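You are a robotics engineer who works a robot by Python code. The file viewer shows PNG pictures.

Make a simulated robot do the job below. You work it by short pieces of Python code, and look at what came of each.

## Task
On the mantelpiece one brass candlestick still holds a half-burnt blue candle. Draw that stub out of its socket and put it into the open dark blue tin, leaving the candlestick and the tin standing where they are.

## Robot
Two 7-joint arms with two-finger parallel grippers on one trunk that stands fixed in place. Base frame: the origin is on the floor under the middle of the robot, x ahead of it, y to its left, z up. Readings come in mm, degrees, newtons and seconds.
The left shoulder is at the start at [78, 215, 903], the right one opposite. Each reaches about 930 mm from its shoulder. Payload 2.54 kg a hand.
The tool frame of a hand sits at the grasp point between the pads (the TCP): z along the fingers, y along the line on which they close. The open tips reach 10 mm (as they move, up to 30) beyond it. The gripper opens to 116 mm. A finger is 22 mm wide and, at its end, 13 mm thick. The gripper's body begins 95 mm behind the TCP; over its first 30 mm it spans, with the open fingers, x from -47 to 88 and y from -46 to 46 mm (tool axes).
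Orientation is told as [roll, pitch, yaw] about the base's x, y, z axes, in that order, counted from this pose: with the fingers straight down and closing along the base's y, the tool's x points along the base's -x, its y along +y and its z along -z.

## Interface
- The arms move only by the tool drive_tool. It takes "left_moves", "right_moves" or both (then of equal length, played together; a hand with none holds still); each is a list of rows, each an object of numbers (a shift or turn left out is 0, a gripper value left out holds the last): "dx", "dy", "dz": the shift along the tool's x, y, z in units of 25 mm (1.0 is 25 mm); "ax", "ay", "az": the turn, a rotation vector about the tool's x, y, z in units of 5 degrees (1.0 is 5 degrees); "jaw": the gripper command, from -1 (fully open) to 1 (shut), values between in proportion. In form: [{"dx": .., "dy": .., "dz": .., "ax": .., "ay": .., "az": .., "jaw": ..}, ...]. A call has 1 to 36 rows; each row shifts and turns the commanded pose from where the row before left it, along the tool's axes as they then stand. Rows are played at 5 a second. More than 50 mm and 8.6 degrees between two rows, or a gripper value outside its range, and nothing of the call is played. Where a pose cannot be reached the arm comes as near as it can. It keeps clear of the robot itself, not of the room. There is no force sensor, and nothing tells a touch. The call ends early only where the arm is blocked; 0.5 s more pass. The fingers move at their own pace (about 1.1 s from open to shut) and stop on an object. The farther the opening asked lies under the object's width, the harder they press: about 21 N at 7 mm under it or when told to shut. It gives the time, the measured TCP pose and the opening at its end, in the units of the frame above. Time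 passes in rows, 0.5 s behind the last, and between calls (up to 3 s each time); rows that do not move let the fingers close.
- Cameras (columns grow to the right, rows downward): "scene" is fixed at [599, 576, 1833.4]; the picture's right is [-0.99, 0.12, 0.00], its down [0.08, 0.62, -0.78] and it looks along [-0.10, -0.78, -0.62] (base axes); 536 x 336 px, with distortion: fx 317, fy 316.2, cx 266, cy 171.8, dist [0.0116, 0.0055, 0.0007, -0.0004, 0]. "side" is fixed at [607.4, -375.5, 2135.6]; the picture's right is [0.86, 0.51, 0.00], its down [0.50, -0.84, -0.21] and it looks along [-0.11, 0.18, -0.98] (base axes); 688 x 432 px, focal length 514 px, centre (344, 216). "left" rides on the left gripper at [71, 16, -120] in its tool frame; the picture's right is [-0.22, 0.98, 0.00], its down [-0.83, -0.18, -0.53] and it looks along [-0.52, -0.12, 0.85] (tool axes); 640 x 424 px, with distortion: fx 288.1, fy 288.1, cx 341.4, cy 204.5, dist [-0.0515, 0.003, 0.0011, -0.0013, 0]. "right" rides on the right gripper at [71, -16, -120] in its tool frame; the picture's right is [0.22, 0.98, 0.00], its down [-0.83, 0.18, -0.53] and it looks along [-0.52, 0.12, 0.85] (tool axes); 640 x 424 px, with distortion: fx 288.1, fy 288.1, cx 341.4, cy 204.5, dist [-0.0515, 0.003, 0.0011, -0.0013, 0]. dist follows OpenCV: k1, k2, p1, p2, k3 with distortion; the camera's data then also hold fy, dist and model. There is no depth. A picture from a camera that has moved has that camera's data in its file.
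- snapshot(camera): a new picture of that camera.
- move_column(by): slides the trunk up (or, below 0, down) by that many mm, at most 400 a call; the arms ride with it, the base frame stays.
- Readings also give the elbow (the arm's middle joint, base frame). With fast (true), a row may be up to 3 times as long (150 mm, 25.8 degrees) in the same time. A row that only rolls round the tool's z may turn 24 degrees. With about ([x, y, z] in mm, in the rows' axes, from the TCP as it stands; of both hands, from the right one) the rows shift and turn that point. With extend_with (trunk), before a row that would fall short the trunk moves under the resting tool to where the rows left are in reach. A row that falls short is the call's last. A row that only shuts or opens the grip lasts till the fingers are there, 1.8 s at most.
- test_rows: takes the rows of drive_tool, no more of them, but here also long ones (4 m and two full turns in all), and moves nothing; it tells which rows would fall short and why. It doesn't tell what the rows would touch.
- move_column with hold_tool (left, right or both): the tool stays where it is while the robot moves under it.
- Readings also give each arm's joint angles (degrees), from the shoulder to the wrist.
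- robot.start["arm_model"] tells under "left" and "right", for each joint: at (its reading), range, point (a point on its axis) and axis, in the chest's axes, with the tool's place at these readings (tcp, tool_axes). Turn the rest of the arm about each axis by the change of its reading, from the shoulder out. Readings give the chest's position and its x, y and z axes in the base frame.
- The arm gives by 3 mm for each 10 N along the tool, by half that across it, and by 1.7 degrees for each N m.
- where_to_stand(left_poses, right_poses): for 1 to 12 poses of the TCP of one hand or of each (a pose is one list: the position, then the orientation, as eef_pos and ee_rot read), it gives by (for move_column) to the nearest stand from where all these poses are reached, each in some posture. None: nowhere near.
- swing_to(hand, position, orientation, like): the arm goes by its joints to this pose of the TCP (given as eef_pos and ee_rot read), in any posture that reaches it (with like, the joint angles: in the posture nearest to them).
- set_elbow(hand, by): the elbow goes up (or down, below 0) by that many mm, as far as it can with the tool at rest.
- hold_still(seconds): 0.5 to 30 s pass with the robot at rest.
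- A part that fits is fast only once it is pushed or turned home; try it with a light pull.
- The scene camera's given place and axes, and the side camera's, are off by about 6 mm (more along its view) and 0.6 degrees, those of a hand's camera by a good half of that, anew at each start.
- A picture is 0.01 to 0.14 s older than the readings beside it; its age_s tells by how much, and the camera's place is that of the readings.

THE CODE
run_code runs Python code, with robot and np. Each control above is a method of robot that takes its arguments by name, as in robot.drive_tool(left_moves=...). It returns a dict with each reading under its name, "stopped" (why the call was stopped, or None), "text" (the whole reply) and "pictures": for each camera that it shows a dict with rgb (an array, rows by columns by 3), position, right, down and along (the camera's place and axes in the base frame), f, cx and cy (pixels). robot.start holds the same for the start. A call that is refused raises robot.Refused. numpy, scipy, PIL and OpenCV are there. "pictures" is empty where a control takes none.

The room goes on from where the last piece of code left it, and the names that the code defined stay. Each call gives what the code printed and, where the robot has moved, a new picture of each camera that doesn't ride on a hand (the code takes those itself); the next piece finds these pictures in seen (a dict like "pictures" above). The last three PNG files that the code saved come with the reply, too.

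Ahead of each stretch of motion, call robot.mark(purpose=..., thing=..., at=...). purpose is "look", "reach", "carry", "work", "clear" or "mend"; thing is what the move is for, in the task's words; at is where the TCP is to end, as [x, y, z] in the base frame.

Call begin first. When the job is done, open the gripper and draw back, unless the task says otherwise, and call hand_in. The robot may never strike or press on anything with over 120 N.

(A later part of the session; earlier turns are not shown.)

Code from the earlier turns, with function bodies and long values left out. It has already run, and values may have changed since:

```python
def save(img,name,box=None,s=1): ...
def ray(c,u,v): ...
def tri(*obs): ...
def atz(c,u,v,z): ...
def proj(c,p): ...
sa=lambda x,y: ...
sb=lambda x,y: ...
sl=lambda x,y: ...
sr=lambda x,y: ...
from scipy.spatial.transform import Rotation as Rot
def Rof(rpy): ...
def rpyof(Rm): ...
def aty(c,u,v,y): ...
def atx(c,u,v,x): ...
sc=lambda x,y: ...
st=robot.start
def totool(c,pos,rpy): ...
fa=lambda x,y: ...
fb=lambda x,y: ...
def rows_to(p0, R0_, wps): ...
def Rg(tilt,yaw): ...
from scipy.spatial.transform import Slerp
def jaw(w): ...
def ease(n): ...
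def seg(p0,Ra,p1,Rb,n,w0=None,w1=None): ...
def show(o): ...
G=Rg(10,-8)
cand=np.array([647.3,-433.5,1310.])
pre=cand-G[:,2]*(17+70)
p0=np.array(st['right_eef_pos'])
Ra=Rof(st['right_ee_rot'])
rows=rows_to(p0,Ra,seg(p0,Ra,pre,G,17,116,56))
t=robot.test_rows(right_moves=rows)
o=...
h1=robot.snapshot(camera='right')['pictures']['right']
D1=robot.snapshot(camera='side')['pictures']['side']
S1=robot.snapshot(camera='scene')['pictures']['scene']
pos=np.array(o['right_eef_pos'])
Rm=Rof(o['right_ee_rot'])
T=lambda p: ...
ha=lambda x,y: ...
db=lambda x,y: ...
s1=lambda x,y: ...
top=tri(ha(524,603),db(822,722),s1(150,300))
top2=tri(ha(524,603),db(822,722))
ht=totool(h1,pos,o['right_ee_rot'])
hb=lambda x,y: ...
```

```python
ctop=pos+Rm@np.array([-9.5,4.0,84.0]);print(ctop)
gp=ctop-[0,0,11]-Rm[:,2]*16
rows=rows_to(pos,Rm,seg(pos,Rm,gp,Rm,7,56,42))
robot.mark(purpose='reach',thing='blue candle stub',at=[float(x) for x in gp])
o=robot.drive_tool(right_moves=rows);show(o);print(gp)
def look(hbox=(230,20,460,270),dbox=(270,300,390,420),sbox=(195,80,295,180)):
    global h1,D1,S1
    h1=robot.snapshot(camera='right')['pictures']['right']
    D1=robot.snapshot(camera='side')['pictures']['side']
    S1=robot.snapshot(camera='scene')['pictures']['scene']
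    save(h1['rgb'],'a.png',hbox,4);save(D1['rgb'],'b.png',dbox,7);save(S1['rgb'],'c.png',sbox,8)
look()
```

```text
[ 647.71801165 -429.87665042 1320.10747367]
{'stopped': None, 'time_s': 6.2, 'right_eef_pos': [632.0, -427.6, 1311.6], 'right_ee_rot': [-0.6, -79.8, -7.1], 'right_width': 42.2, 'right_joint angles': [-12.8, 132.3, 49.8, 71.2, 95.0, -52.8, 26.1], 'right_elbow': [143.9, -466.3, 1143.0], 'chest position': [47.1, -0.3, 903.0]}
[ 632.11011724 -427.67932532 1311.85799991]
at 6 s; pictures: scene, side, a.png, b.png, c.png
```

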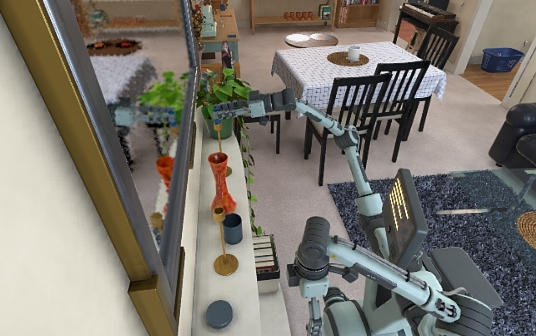

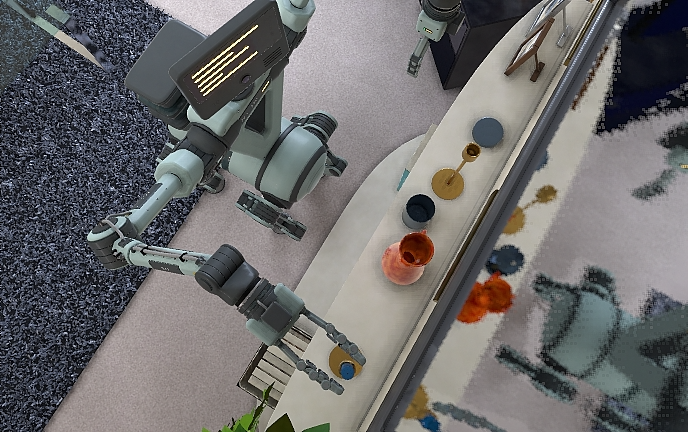

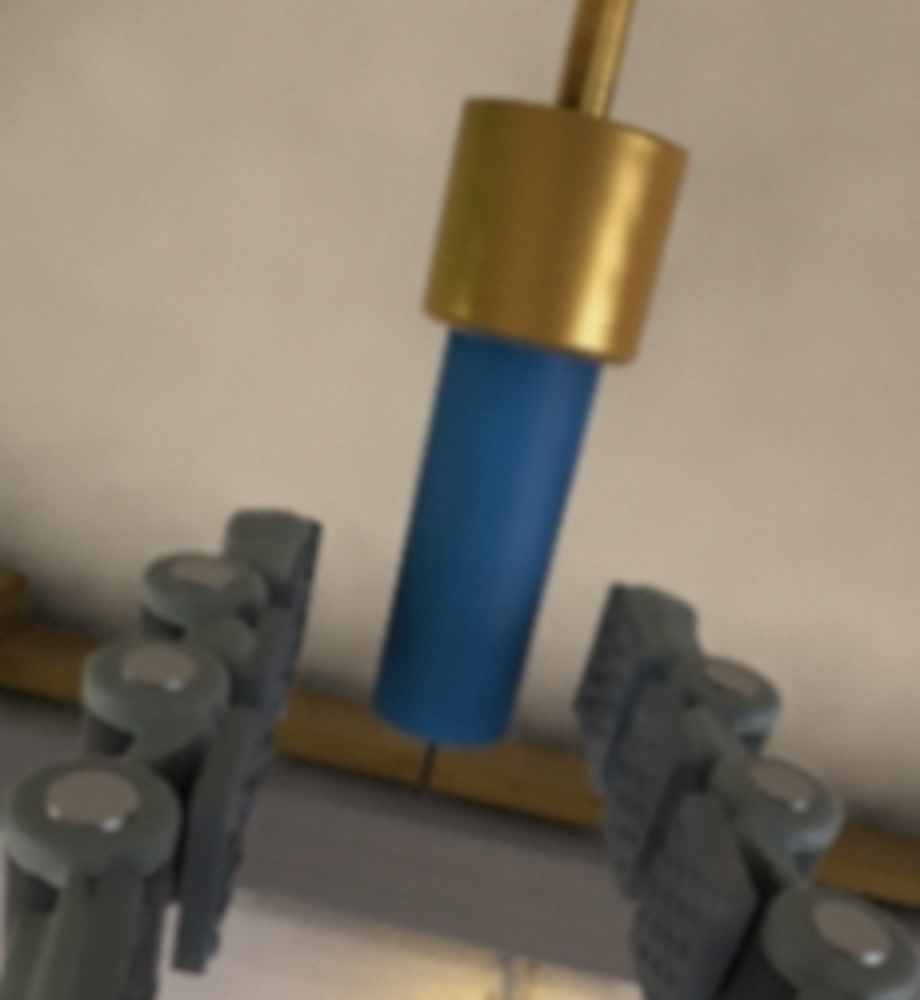

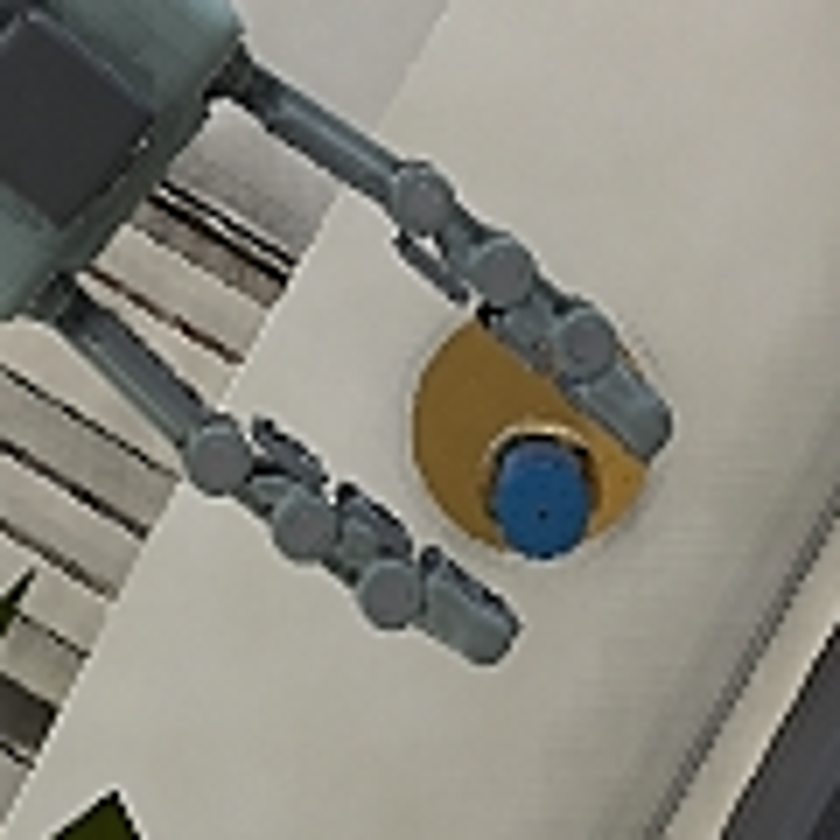

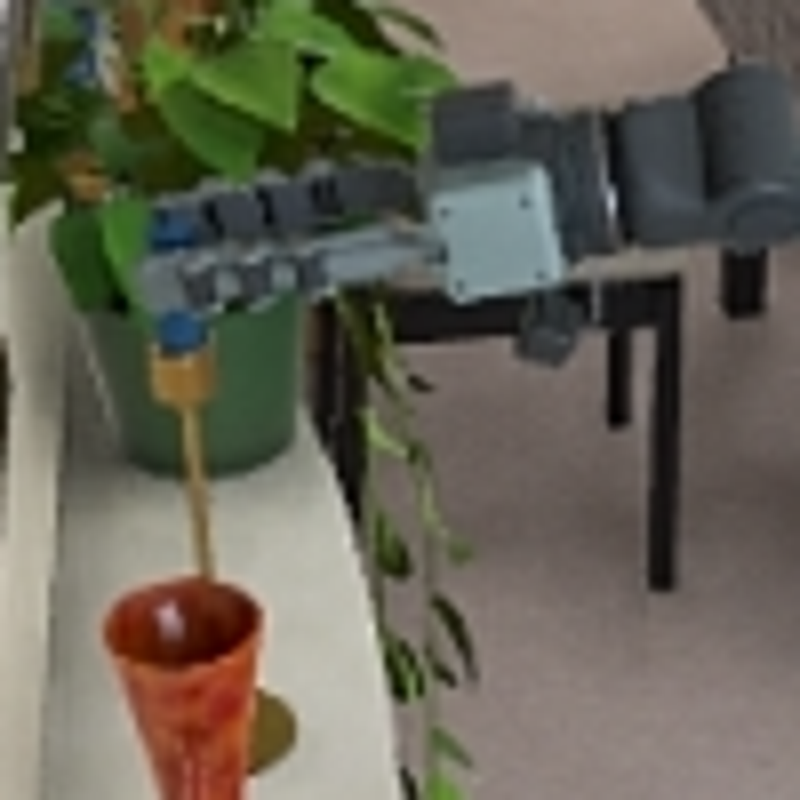

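```python
h0=h1;D0=D1;S0=S1
pos=np.array(o['right_eef_pos']);Rm=Rof(o['right_ee_rot']);grasp=pos.copy()
robot.mark(purpose='reach',thing='blue candle stub',at=[float(x) for x in pos])
o=robot.drive_tool(right_moves=[{'jaw':jaw(28)},{'jaw':jaw(18)},{'jaw':jaw(8)}]);show(o)
up=pos+[0,0,10]
robot.mark(purpose='work',thing='blue candle stub',at=[float(x) for x in up])
if 14<o['right_width']<24:
    o=robot.drive_tool(right_moves=rows_to(pos,Rm,seg(pos,Rm,up,Rm,4)));show(o)
look()
```

```text
{'stopped': None, 'time_s': 7.8, 'right_eef_pos': [632.0, -427.5, 1311.7], 'right_ee_rot': [-0.7, -79.8, -7.1], 'right_width': 20.5, 'right_joint angles': [-12.8, 132.3, 49.7, 71.3, 95.0, -52.8, 26.1], 'right_elbow': [143.9, -466.3, 1143.0], 'chest position': [47.1, -0.3, 903.0]}
{'stopped': None, 'time_s': 9.0, 'right_eef_pos': [631.8, -426.8, 1322.4], 'right_ee_rot': [-0.6, -79.8, -7.1], 'right_width': 20.8, 'right_joint angles': [-13.2, 133.5, 50.4, 69.1, 96.2, -53.4, 24.7], 'right_elbow': [148.0, -457.7, 1143.5], 'chest position': [47.1, -0.3, 903.0]}
at 9 s; pictures: scene, side, a.png, b.png, c.png
```

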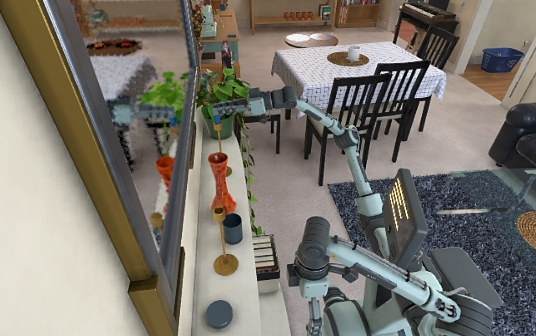

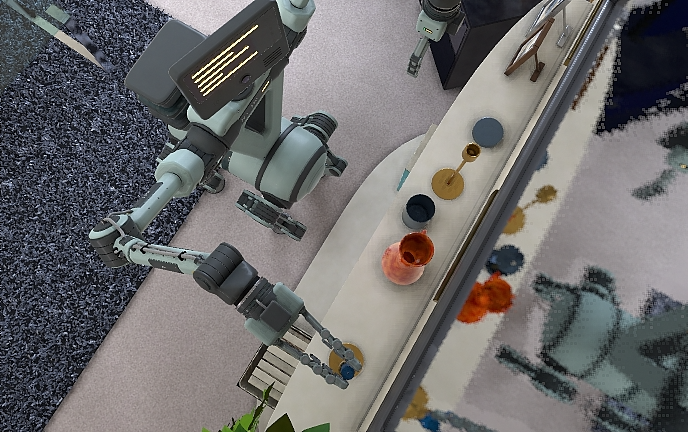

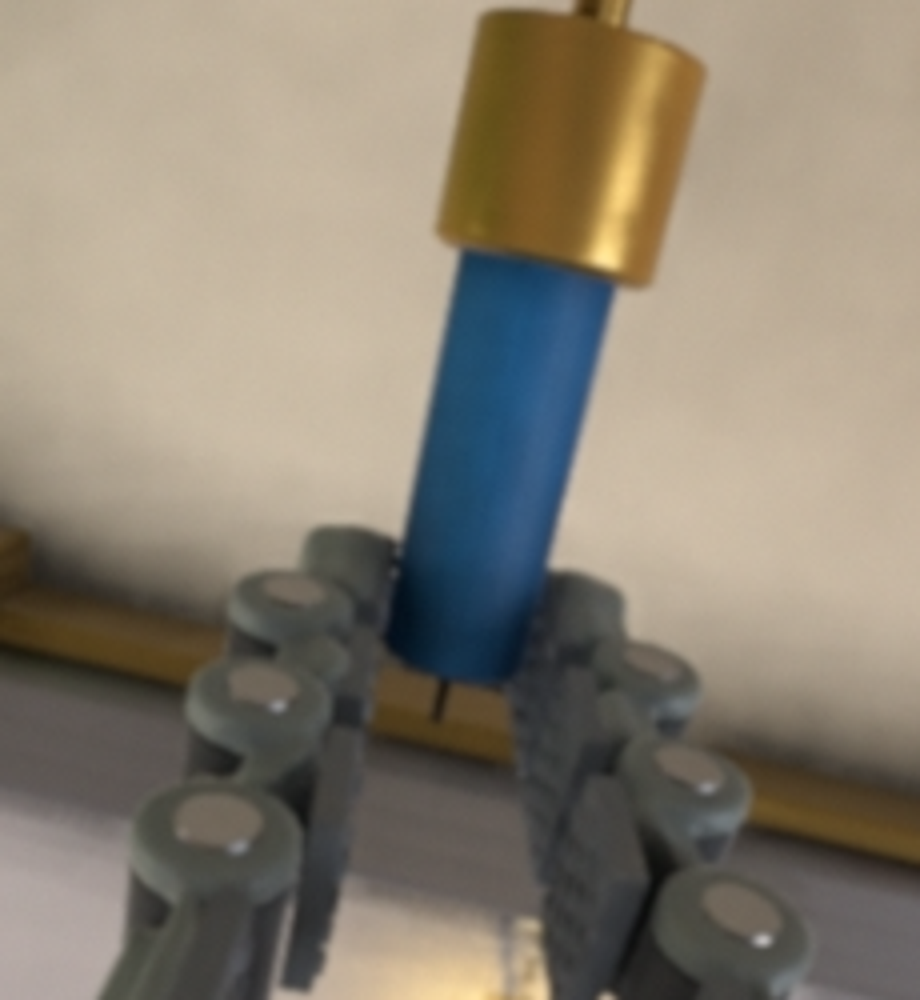

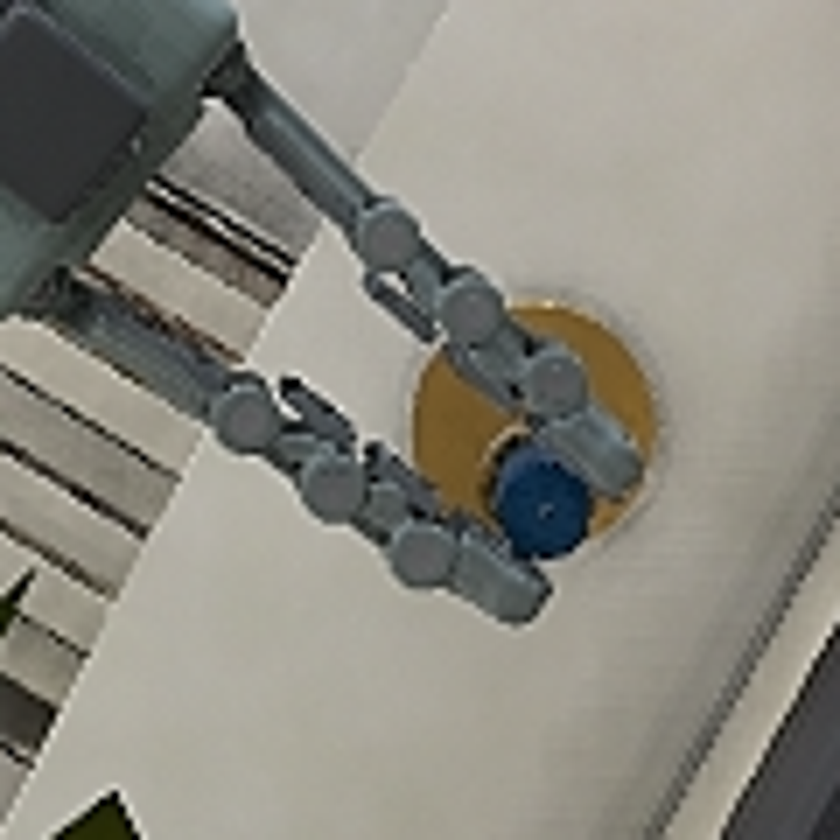

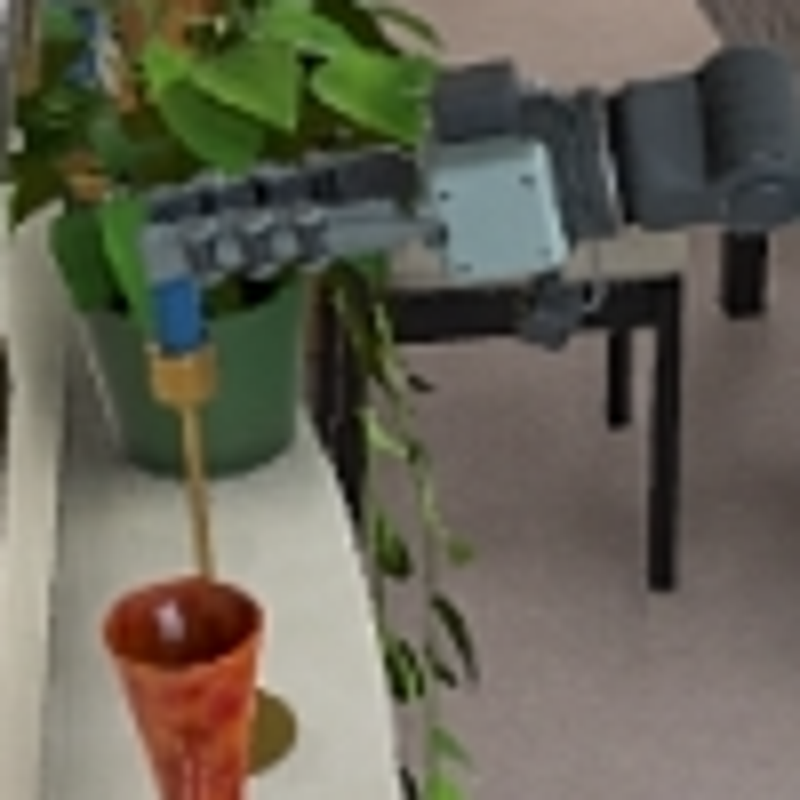

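```python
H=lambda c,x,y:(c,230+x/4-.5,20+y/4-.5)
for nm,c,pts in [('before',h0,dict(topL=(374,707),topR=(510,735),wick=(424,790),cupL=(424,310),cupR=(636,360),botL=(465,102),botR=(688,152))),('after',h1,dict(topL=(388,645),topR=(523,675),wick=(437,722),cupL=(437,235),cupR=(652,285),botL=(480,15),botR=(706,68)))]:
    print(nm,{k:atx(*H(c,*p),647.5).tolist() for k,p in pts.items()})
h2=robot.snapshot(camera='right')['pictures']['right']
save(h2['rgb'],'a.png',(280,120,420,290),7)
D2=robot.snapshot(camera='side')['pictures']['side']
save(D2['rgb'],'b.png',(310,335,375,400),14)
save(h2['rgb'],'c.png',None,2)
print(o['text'])
```

```text
before {'topL': [647.5, -437.4, 1320.3], 'topR': [647.5, -418.3, 1319.6], 'wick': [647.5, -428.1, 1330.7], 'cupL': [647.5, -441.4, 1268.4], 'cupR': [647.5, -414.8, 1268.4], 'botL': [647.5, -441.5, 1244.9], 'botR': [647.5, -415.1, 1244.7]}
after {'topL': [647.5, -437.1, 1320.9], 'topR': [647.5, -418.5, 1320.6], 'wick': [647.5, -428.3, 1330.0], 'cupL': [647.5, -441.5, 1269.5], 'cupR': [647.5, -415.1, 1269.4], 'botL': [647.5, -441.6, 1245.5], 'botR': [647.5, -415.3, 1245.5]}
time_s: 9.0
left_eef_pos: [467.3, 216.7, 1144.9]
left_ee_rot: [0.0, 0.0, 0.2]
left_width: 116.0
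left_joint angles: [163.8, 19.8, -141.5, 60.8, 151.8, -115.2, 22.6]
left_elbow: [181.5, 320.5, 1218.9]
right_eef_pos: [631.8, -426.8, 1322.4]
right_ee_rot: [-0.6, -79.8, -7.1]
right_width: 20.8
right_joint angles: [-13.2, 133.5, 50.4, 69.1, 96.2, -53.4, 24.7]
right_elbow: [148.0, -457.7, 1143.5]
right joints allow a turn about the tool's z of: [150.0, -190.0]
trunk travel left (down, up): [-140.0, 149.0]
chest position: [47.1, -0.3, 903.0]
chest axes: [[1.0, 0.0, 0.0], [0.0, 1.0, 0.0], [0.0, 0.0, 1.0]]
at 9 s; pictures: a.png, b.png, c.png
```

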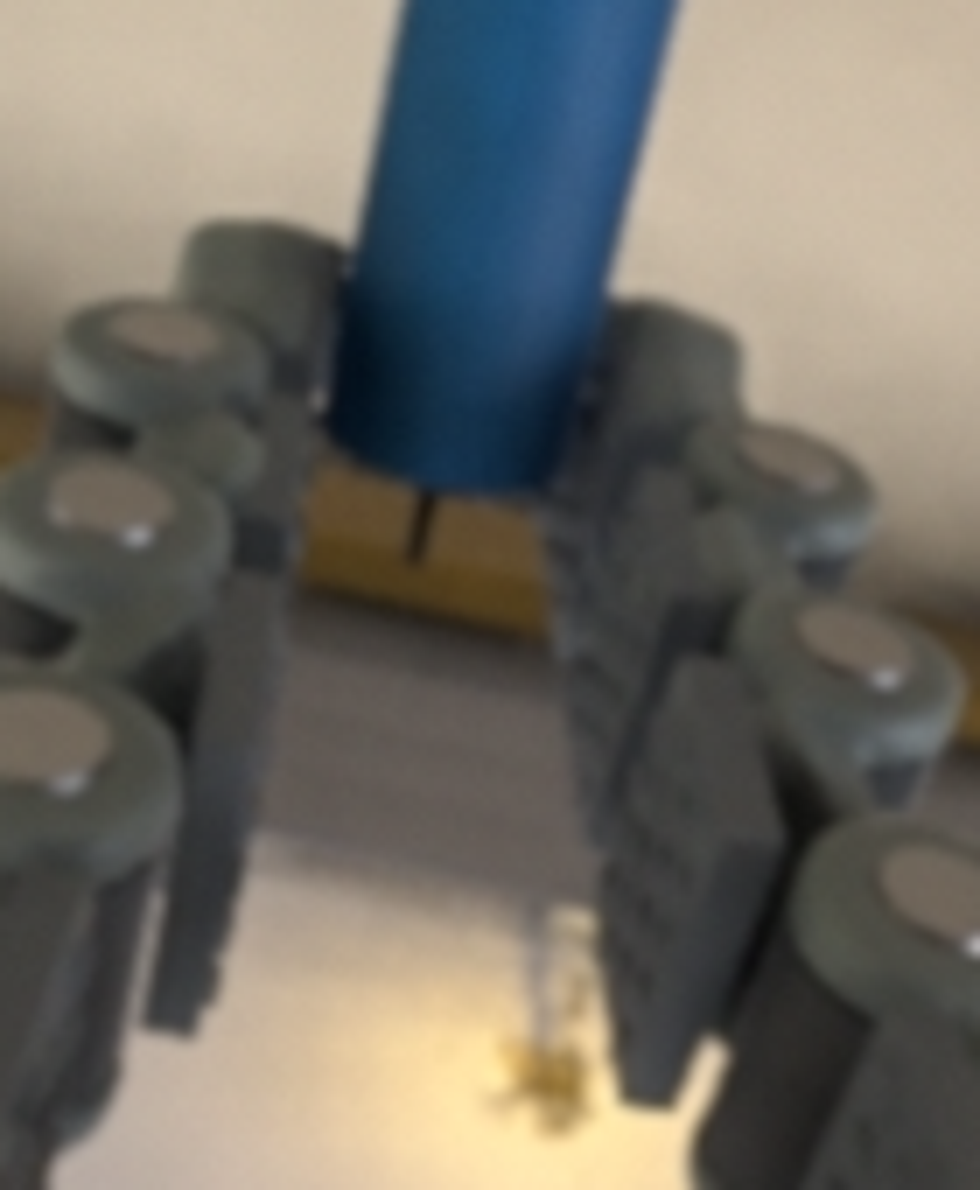

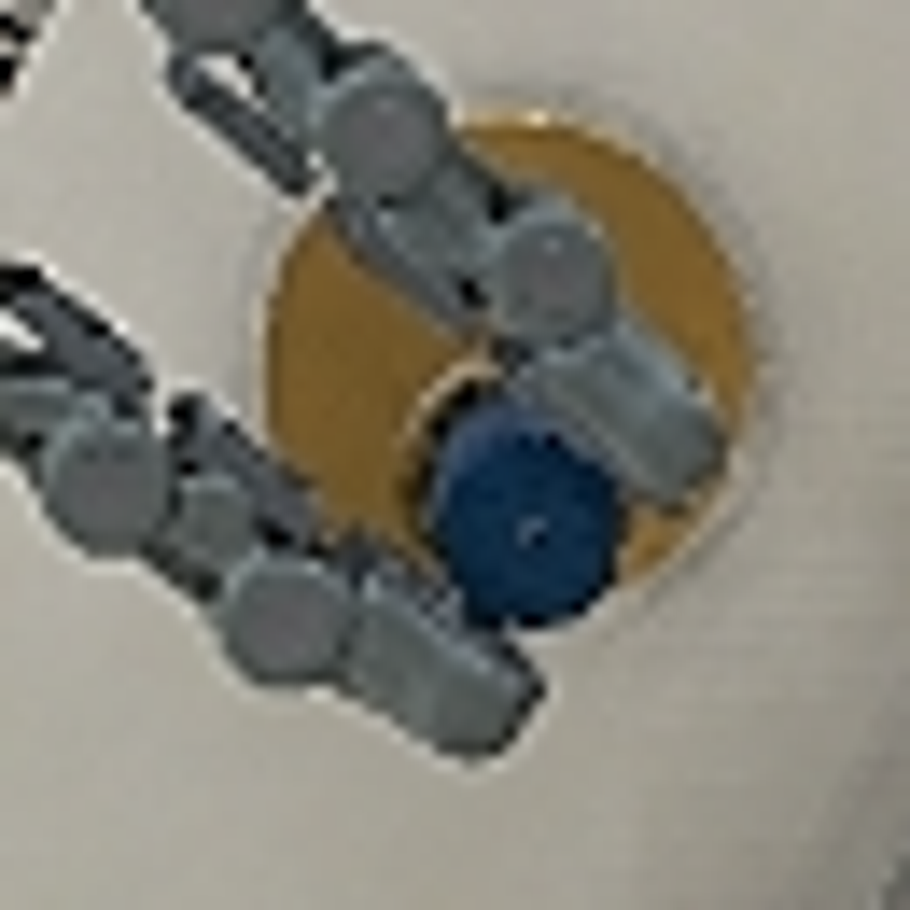

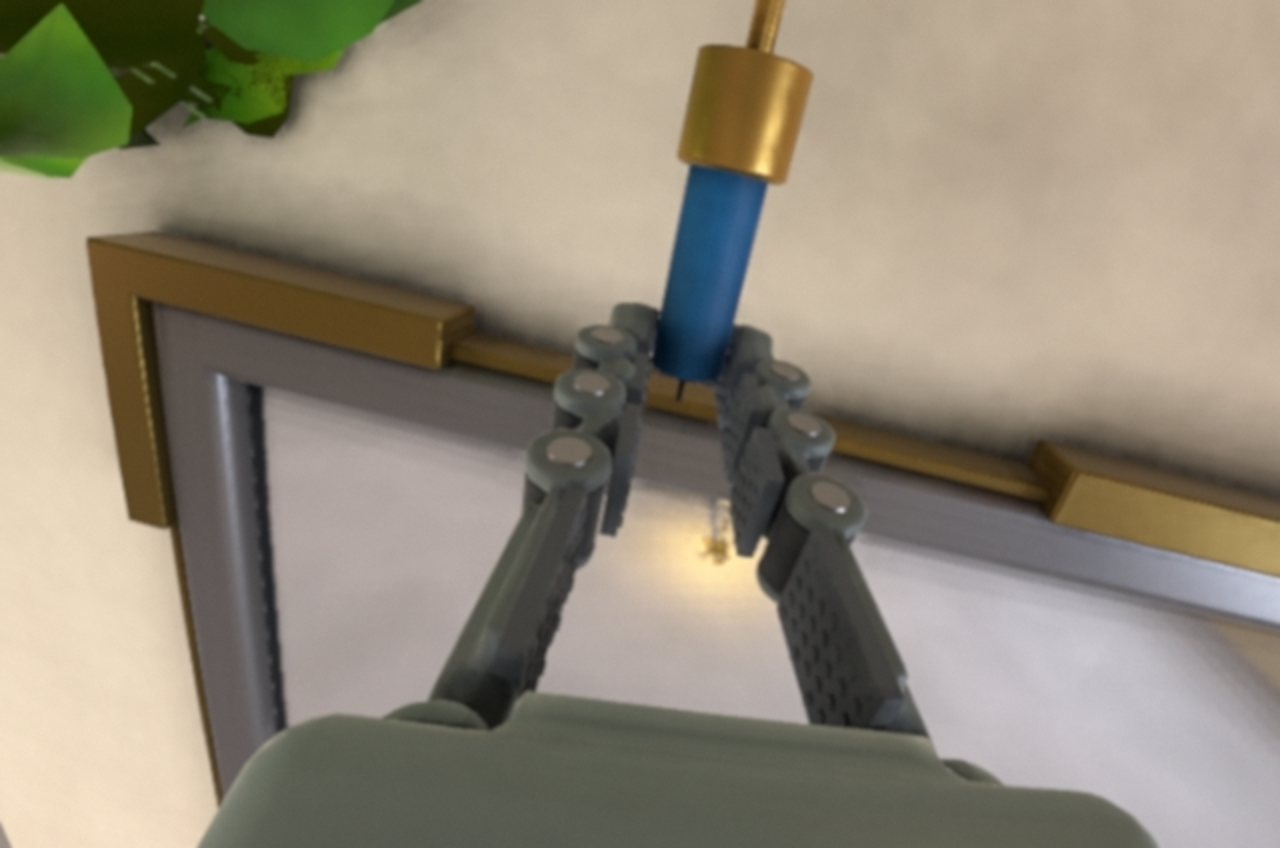

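```python
pos=np.array(o['right_eef_pos'])
robot.mark(purpose='mend',thing='blue candle stub',at=[float(x) for x in pos])
o=robot.drive_tool(right_moves=[{'jaw':1.0}]);show(o)
look(hbox=(250,20,440,290),dbox=(290,315,390,415))
```

```text
{'stopped': None, 'time_s': 9.7, 'right_eef_pos': [632.0, -426.7, 1322.2], 'right_ee_rot': [-0.7, -79.8, -7.1], 'right_width': 20.3, 'right_joint angles': [-13.2, 133.5, 50.4, 69.1, 96.1, -53.4, 24.7], 'right_elbow': [148.0, -457.7, 1143.5], 'chest position': [47.1, -0.3, 903.0]}
at 10 s; pictures: scene, side, a.png, b.png, c.png
```

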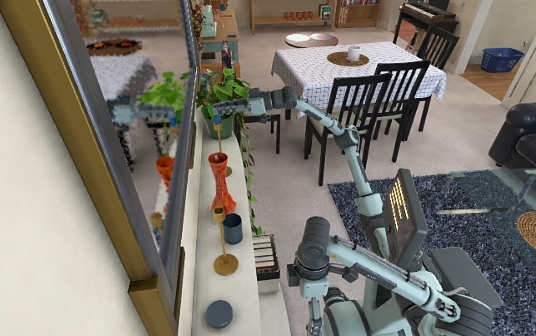

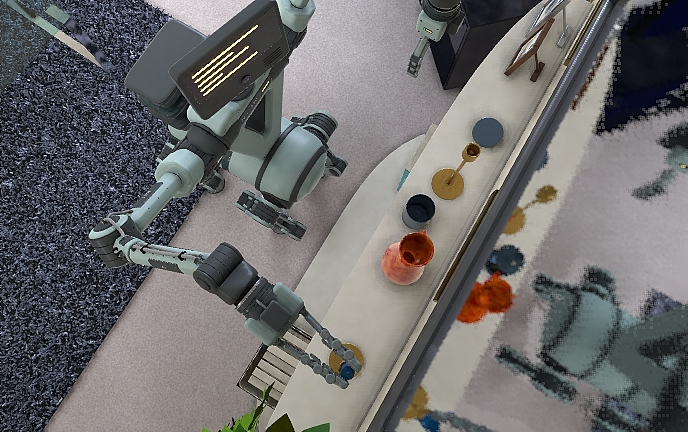

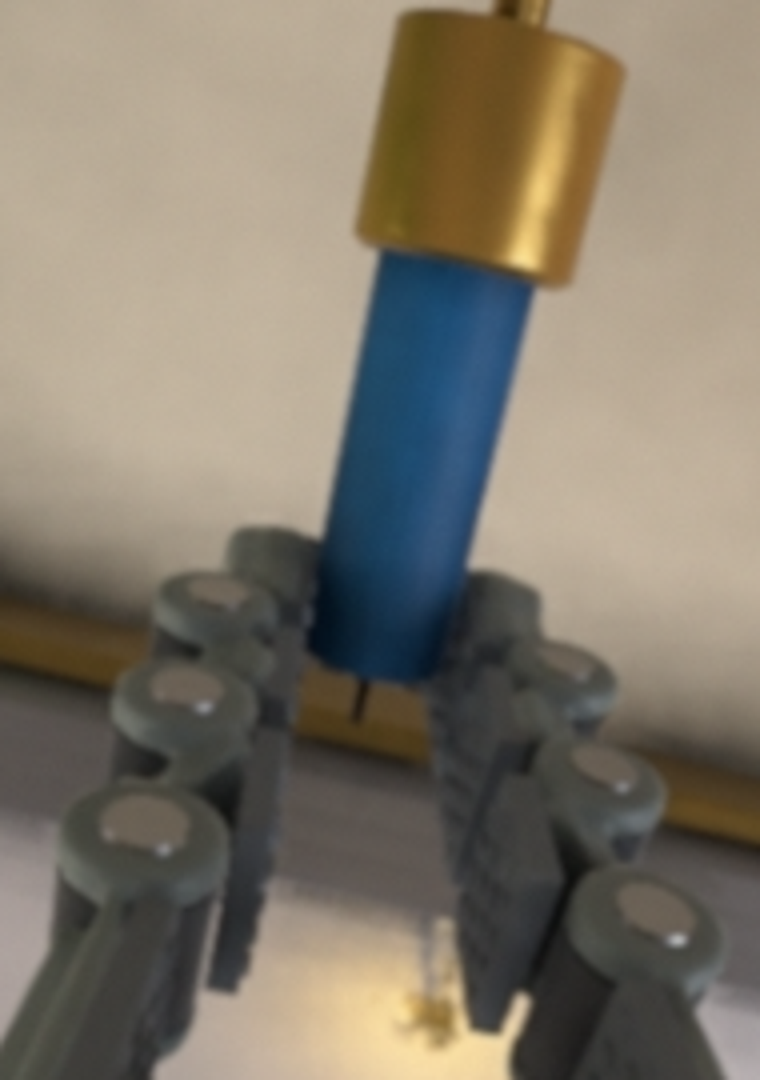

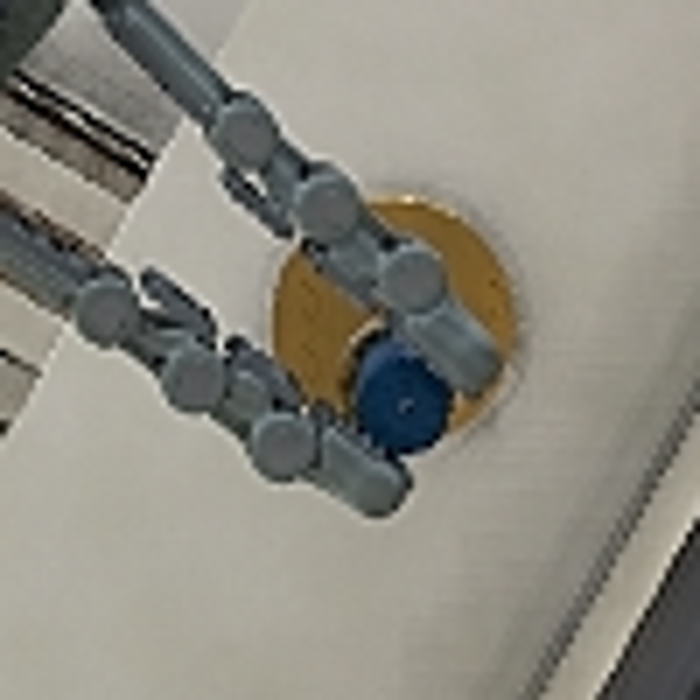

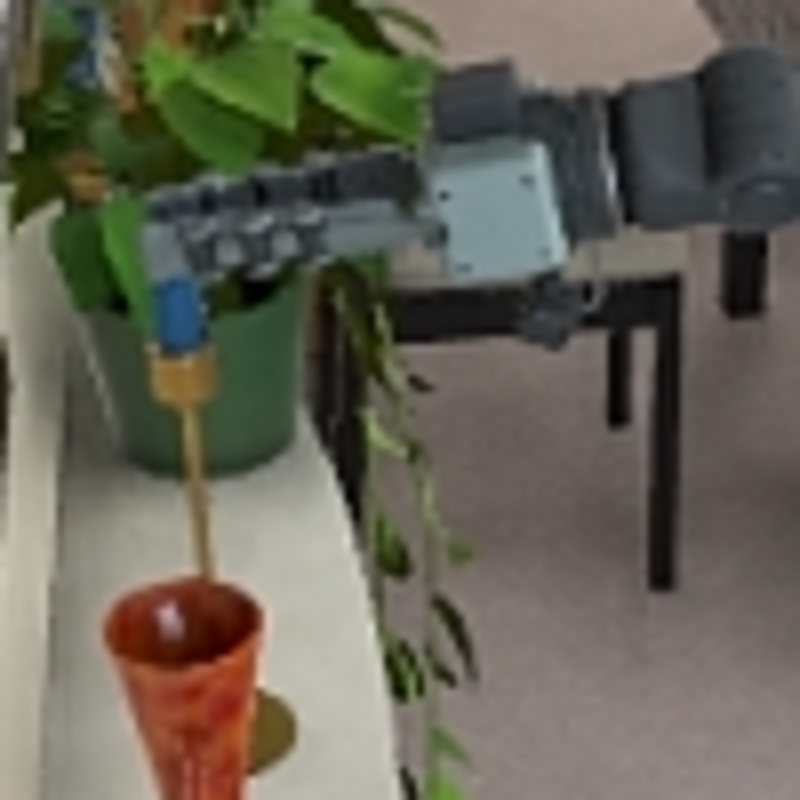

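```python
ha_=h1
o=robot.hold_still(seconds=1.0);show(o)
h1=robot.snapshot(camera='right')['pictures']['right']
crop=lambda c:c['rgb'][130:280,270:420]
save(np.hstack([crop(h2),crop(ha_),crop(h1)]),'a.png',None,4)
```

```text
{'stopped': None, 'time_s': 10.7, 'right_eef_pos': [631.9, -426.8, 1322.2], 'right_ee_rot': [-0.5, -79.8, -7.2], 'right_width': 20.3, 'right_joint angles': [-13.2, 133.4, 50.4, 69.1, 96.1, -53.4, 24.7], 'right_elbow': [146.2, -456.7, 1146.7], 'chest position': [47.1, -0.3, 903.0]}
at 11 s; pictures: scene, side, a.png
```

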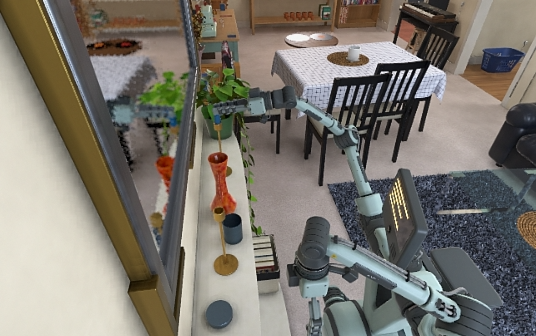

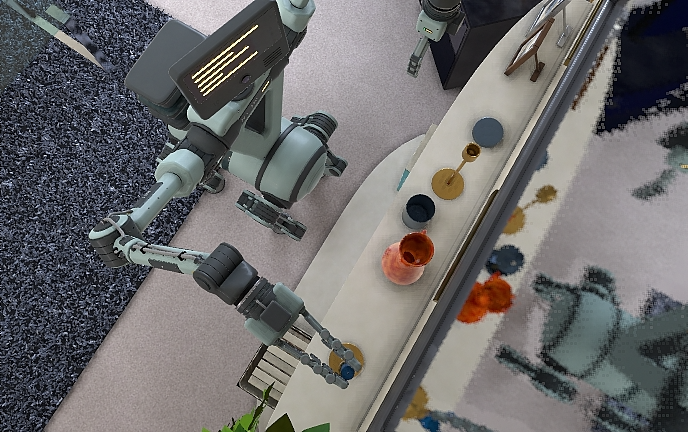

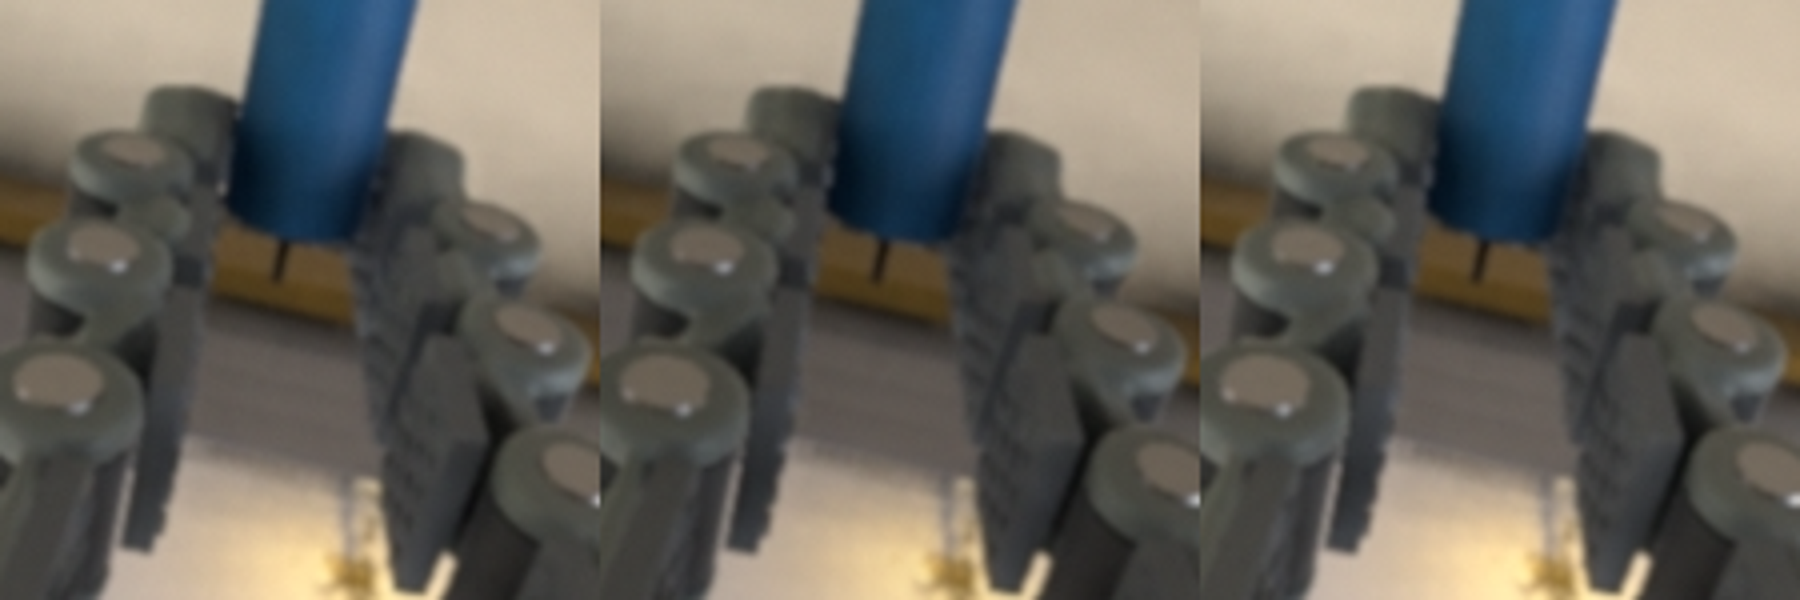

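```python
pos=np.array(o['right_eef_pos']);Rm=Rof(o['right_ee_rot'])
up=pos+[0,0,8]
robot.mark(purpose='work',thing='blue candle stub',at=[float(x) for x in up])
o=robot.drive_tool(right_moves=rows_to(pos,Rm,seg(pos,Rm,up,Rm,4,0,0)));show(o)
look(hbox=(250,0,440,290),dbox=(290,315,390,415))
```

```text
{'stopped': None, 'time_s': 11.7, 'right_eef_pos': [630.9, -427.6, 1329.0], 'right_ee_rot': [-0.4, -79.7, -7.6], 'right_width': 20.3, 'right_joint angles': [-13.6, 134.4, 51.0, 67.0, 97.3, -54.0, 23.4], 'right_elbow': [153.5, -451.6, 1149.9], 'chest position': [47.1, -0.3, 903.0]}
at 12 s; pictures: scene, side, a.png, b.png, c.png
```

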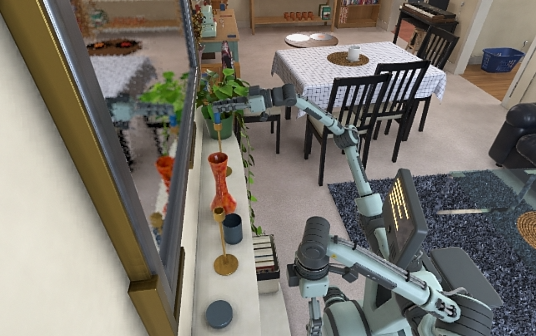

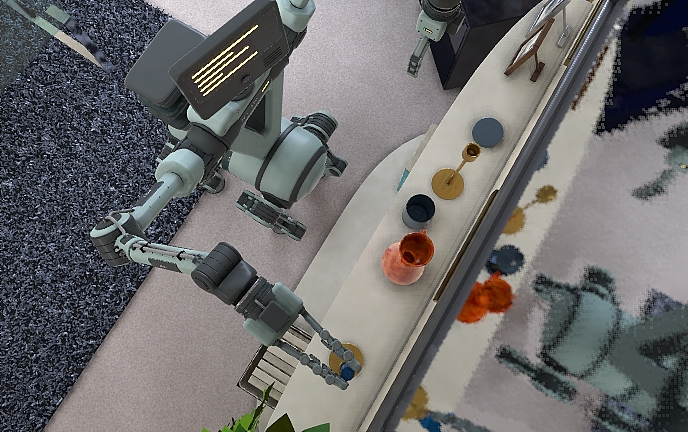

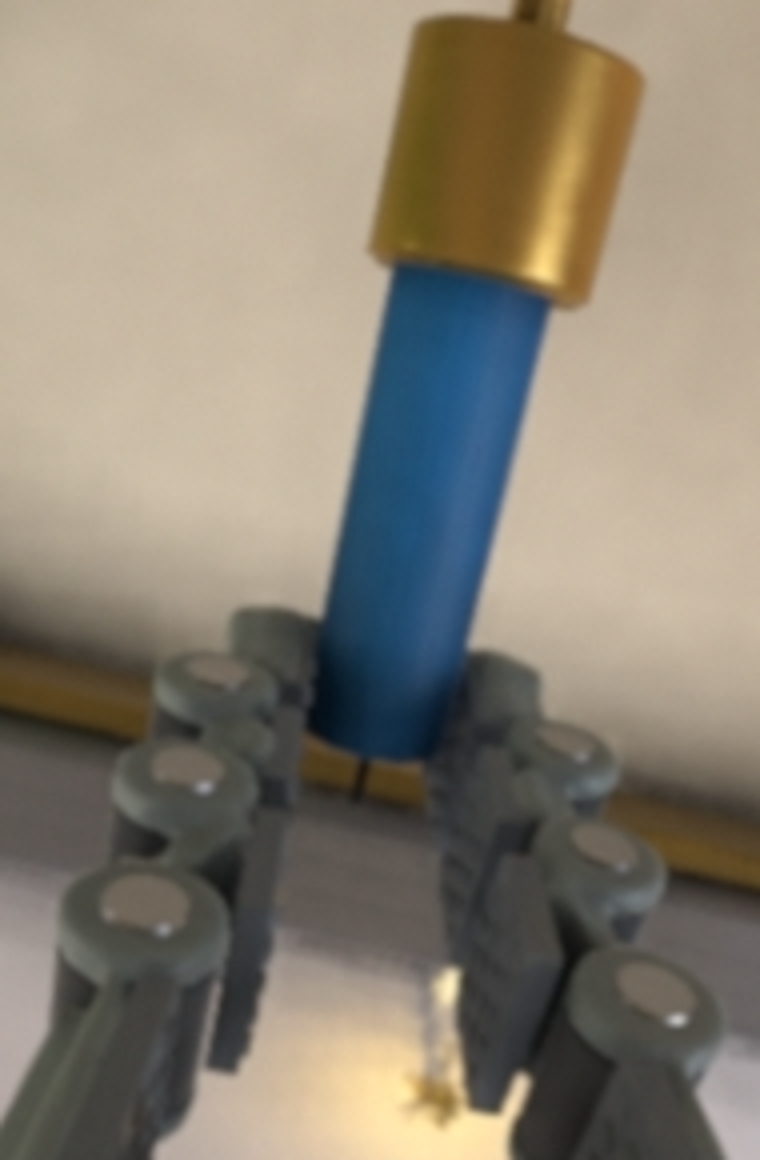

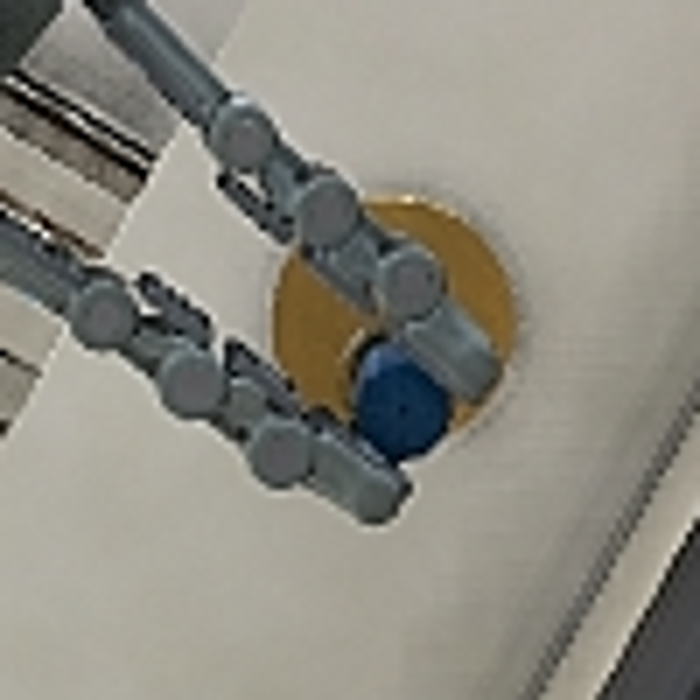

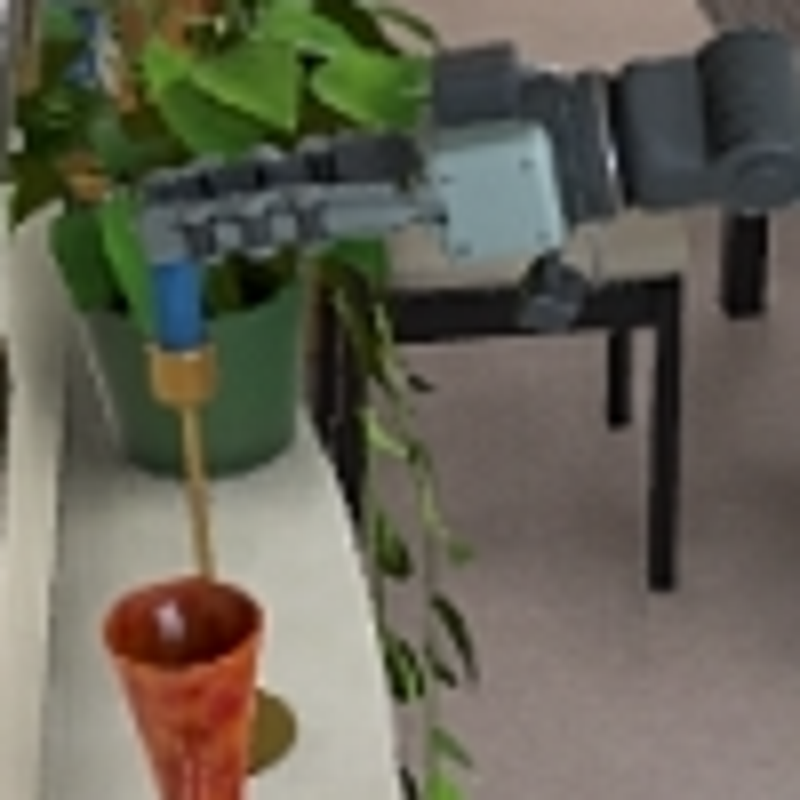

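```python
pos=np.array(o['right_eef_pos']);Rm=Rof(o['right_ee_rot'])
up=pos+[0.5,0.4,33]
robot.mark(purpose='work',thing='blue candle stub',at=[float(x) for x in up])
o=robot.drive_tool(right_moves=rows_to(pos,Rm,seg(pos,Rm,up,Rm,7,0,0)));show(o)
look(hbox=(250,0,440,290),dbox=(370,160,470,290))
```

```text
{'stopped': None, 'time_s': 13.5, 'right_eef_pos': [631.3, -425.9, 1361.6], 'right_ee_rot': [-0.5, -80.1, -7.3], 'right_width': 20.3, 'right_joint angles': [-15.5, 138.6, 53.3, 58.5, 100.8, -55.9, 18.5], 'right_elbow': [167.1, -432.5, 1160.6], 'chest position': [47.1, -0.3, 903.0]}
at 14 s; pictures: scene, side, a.png, b.png, c.png
```

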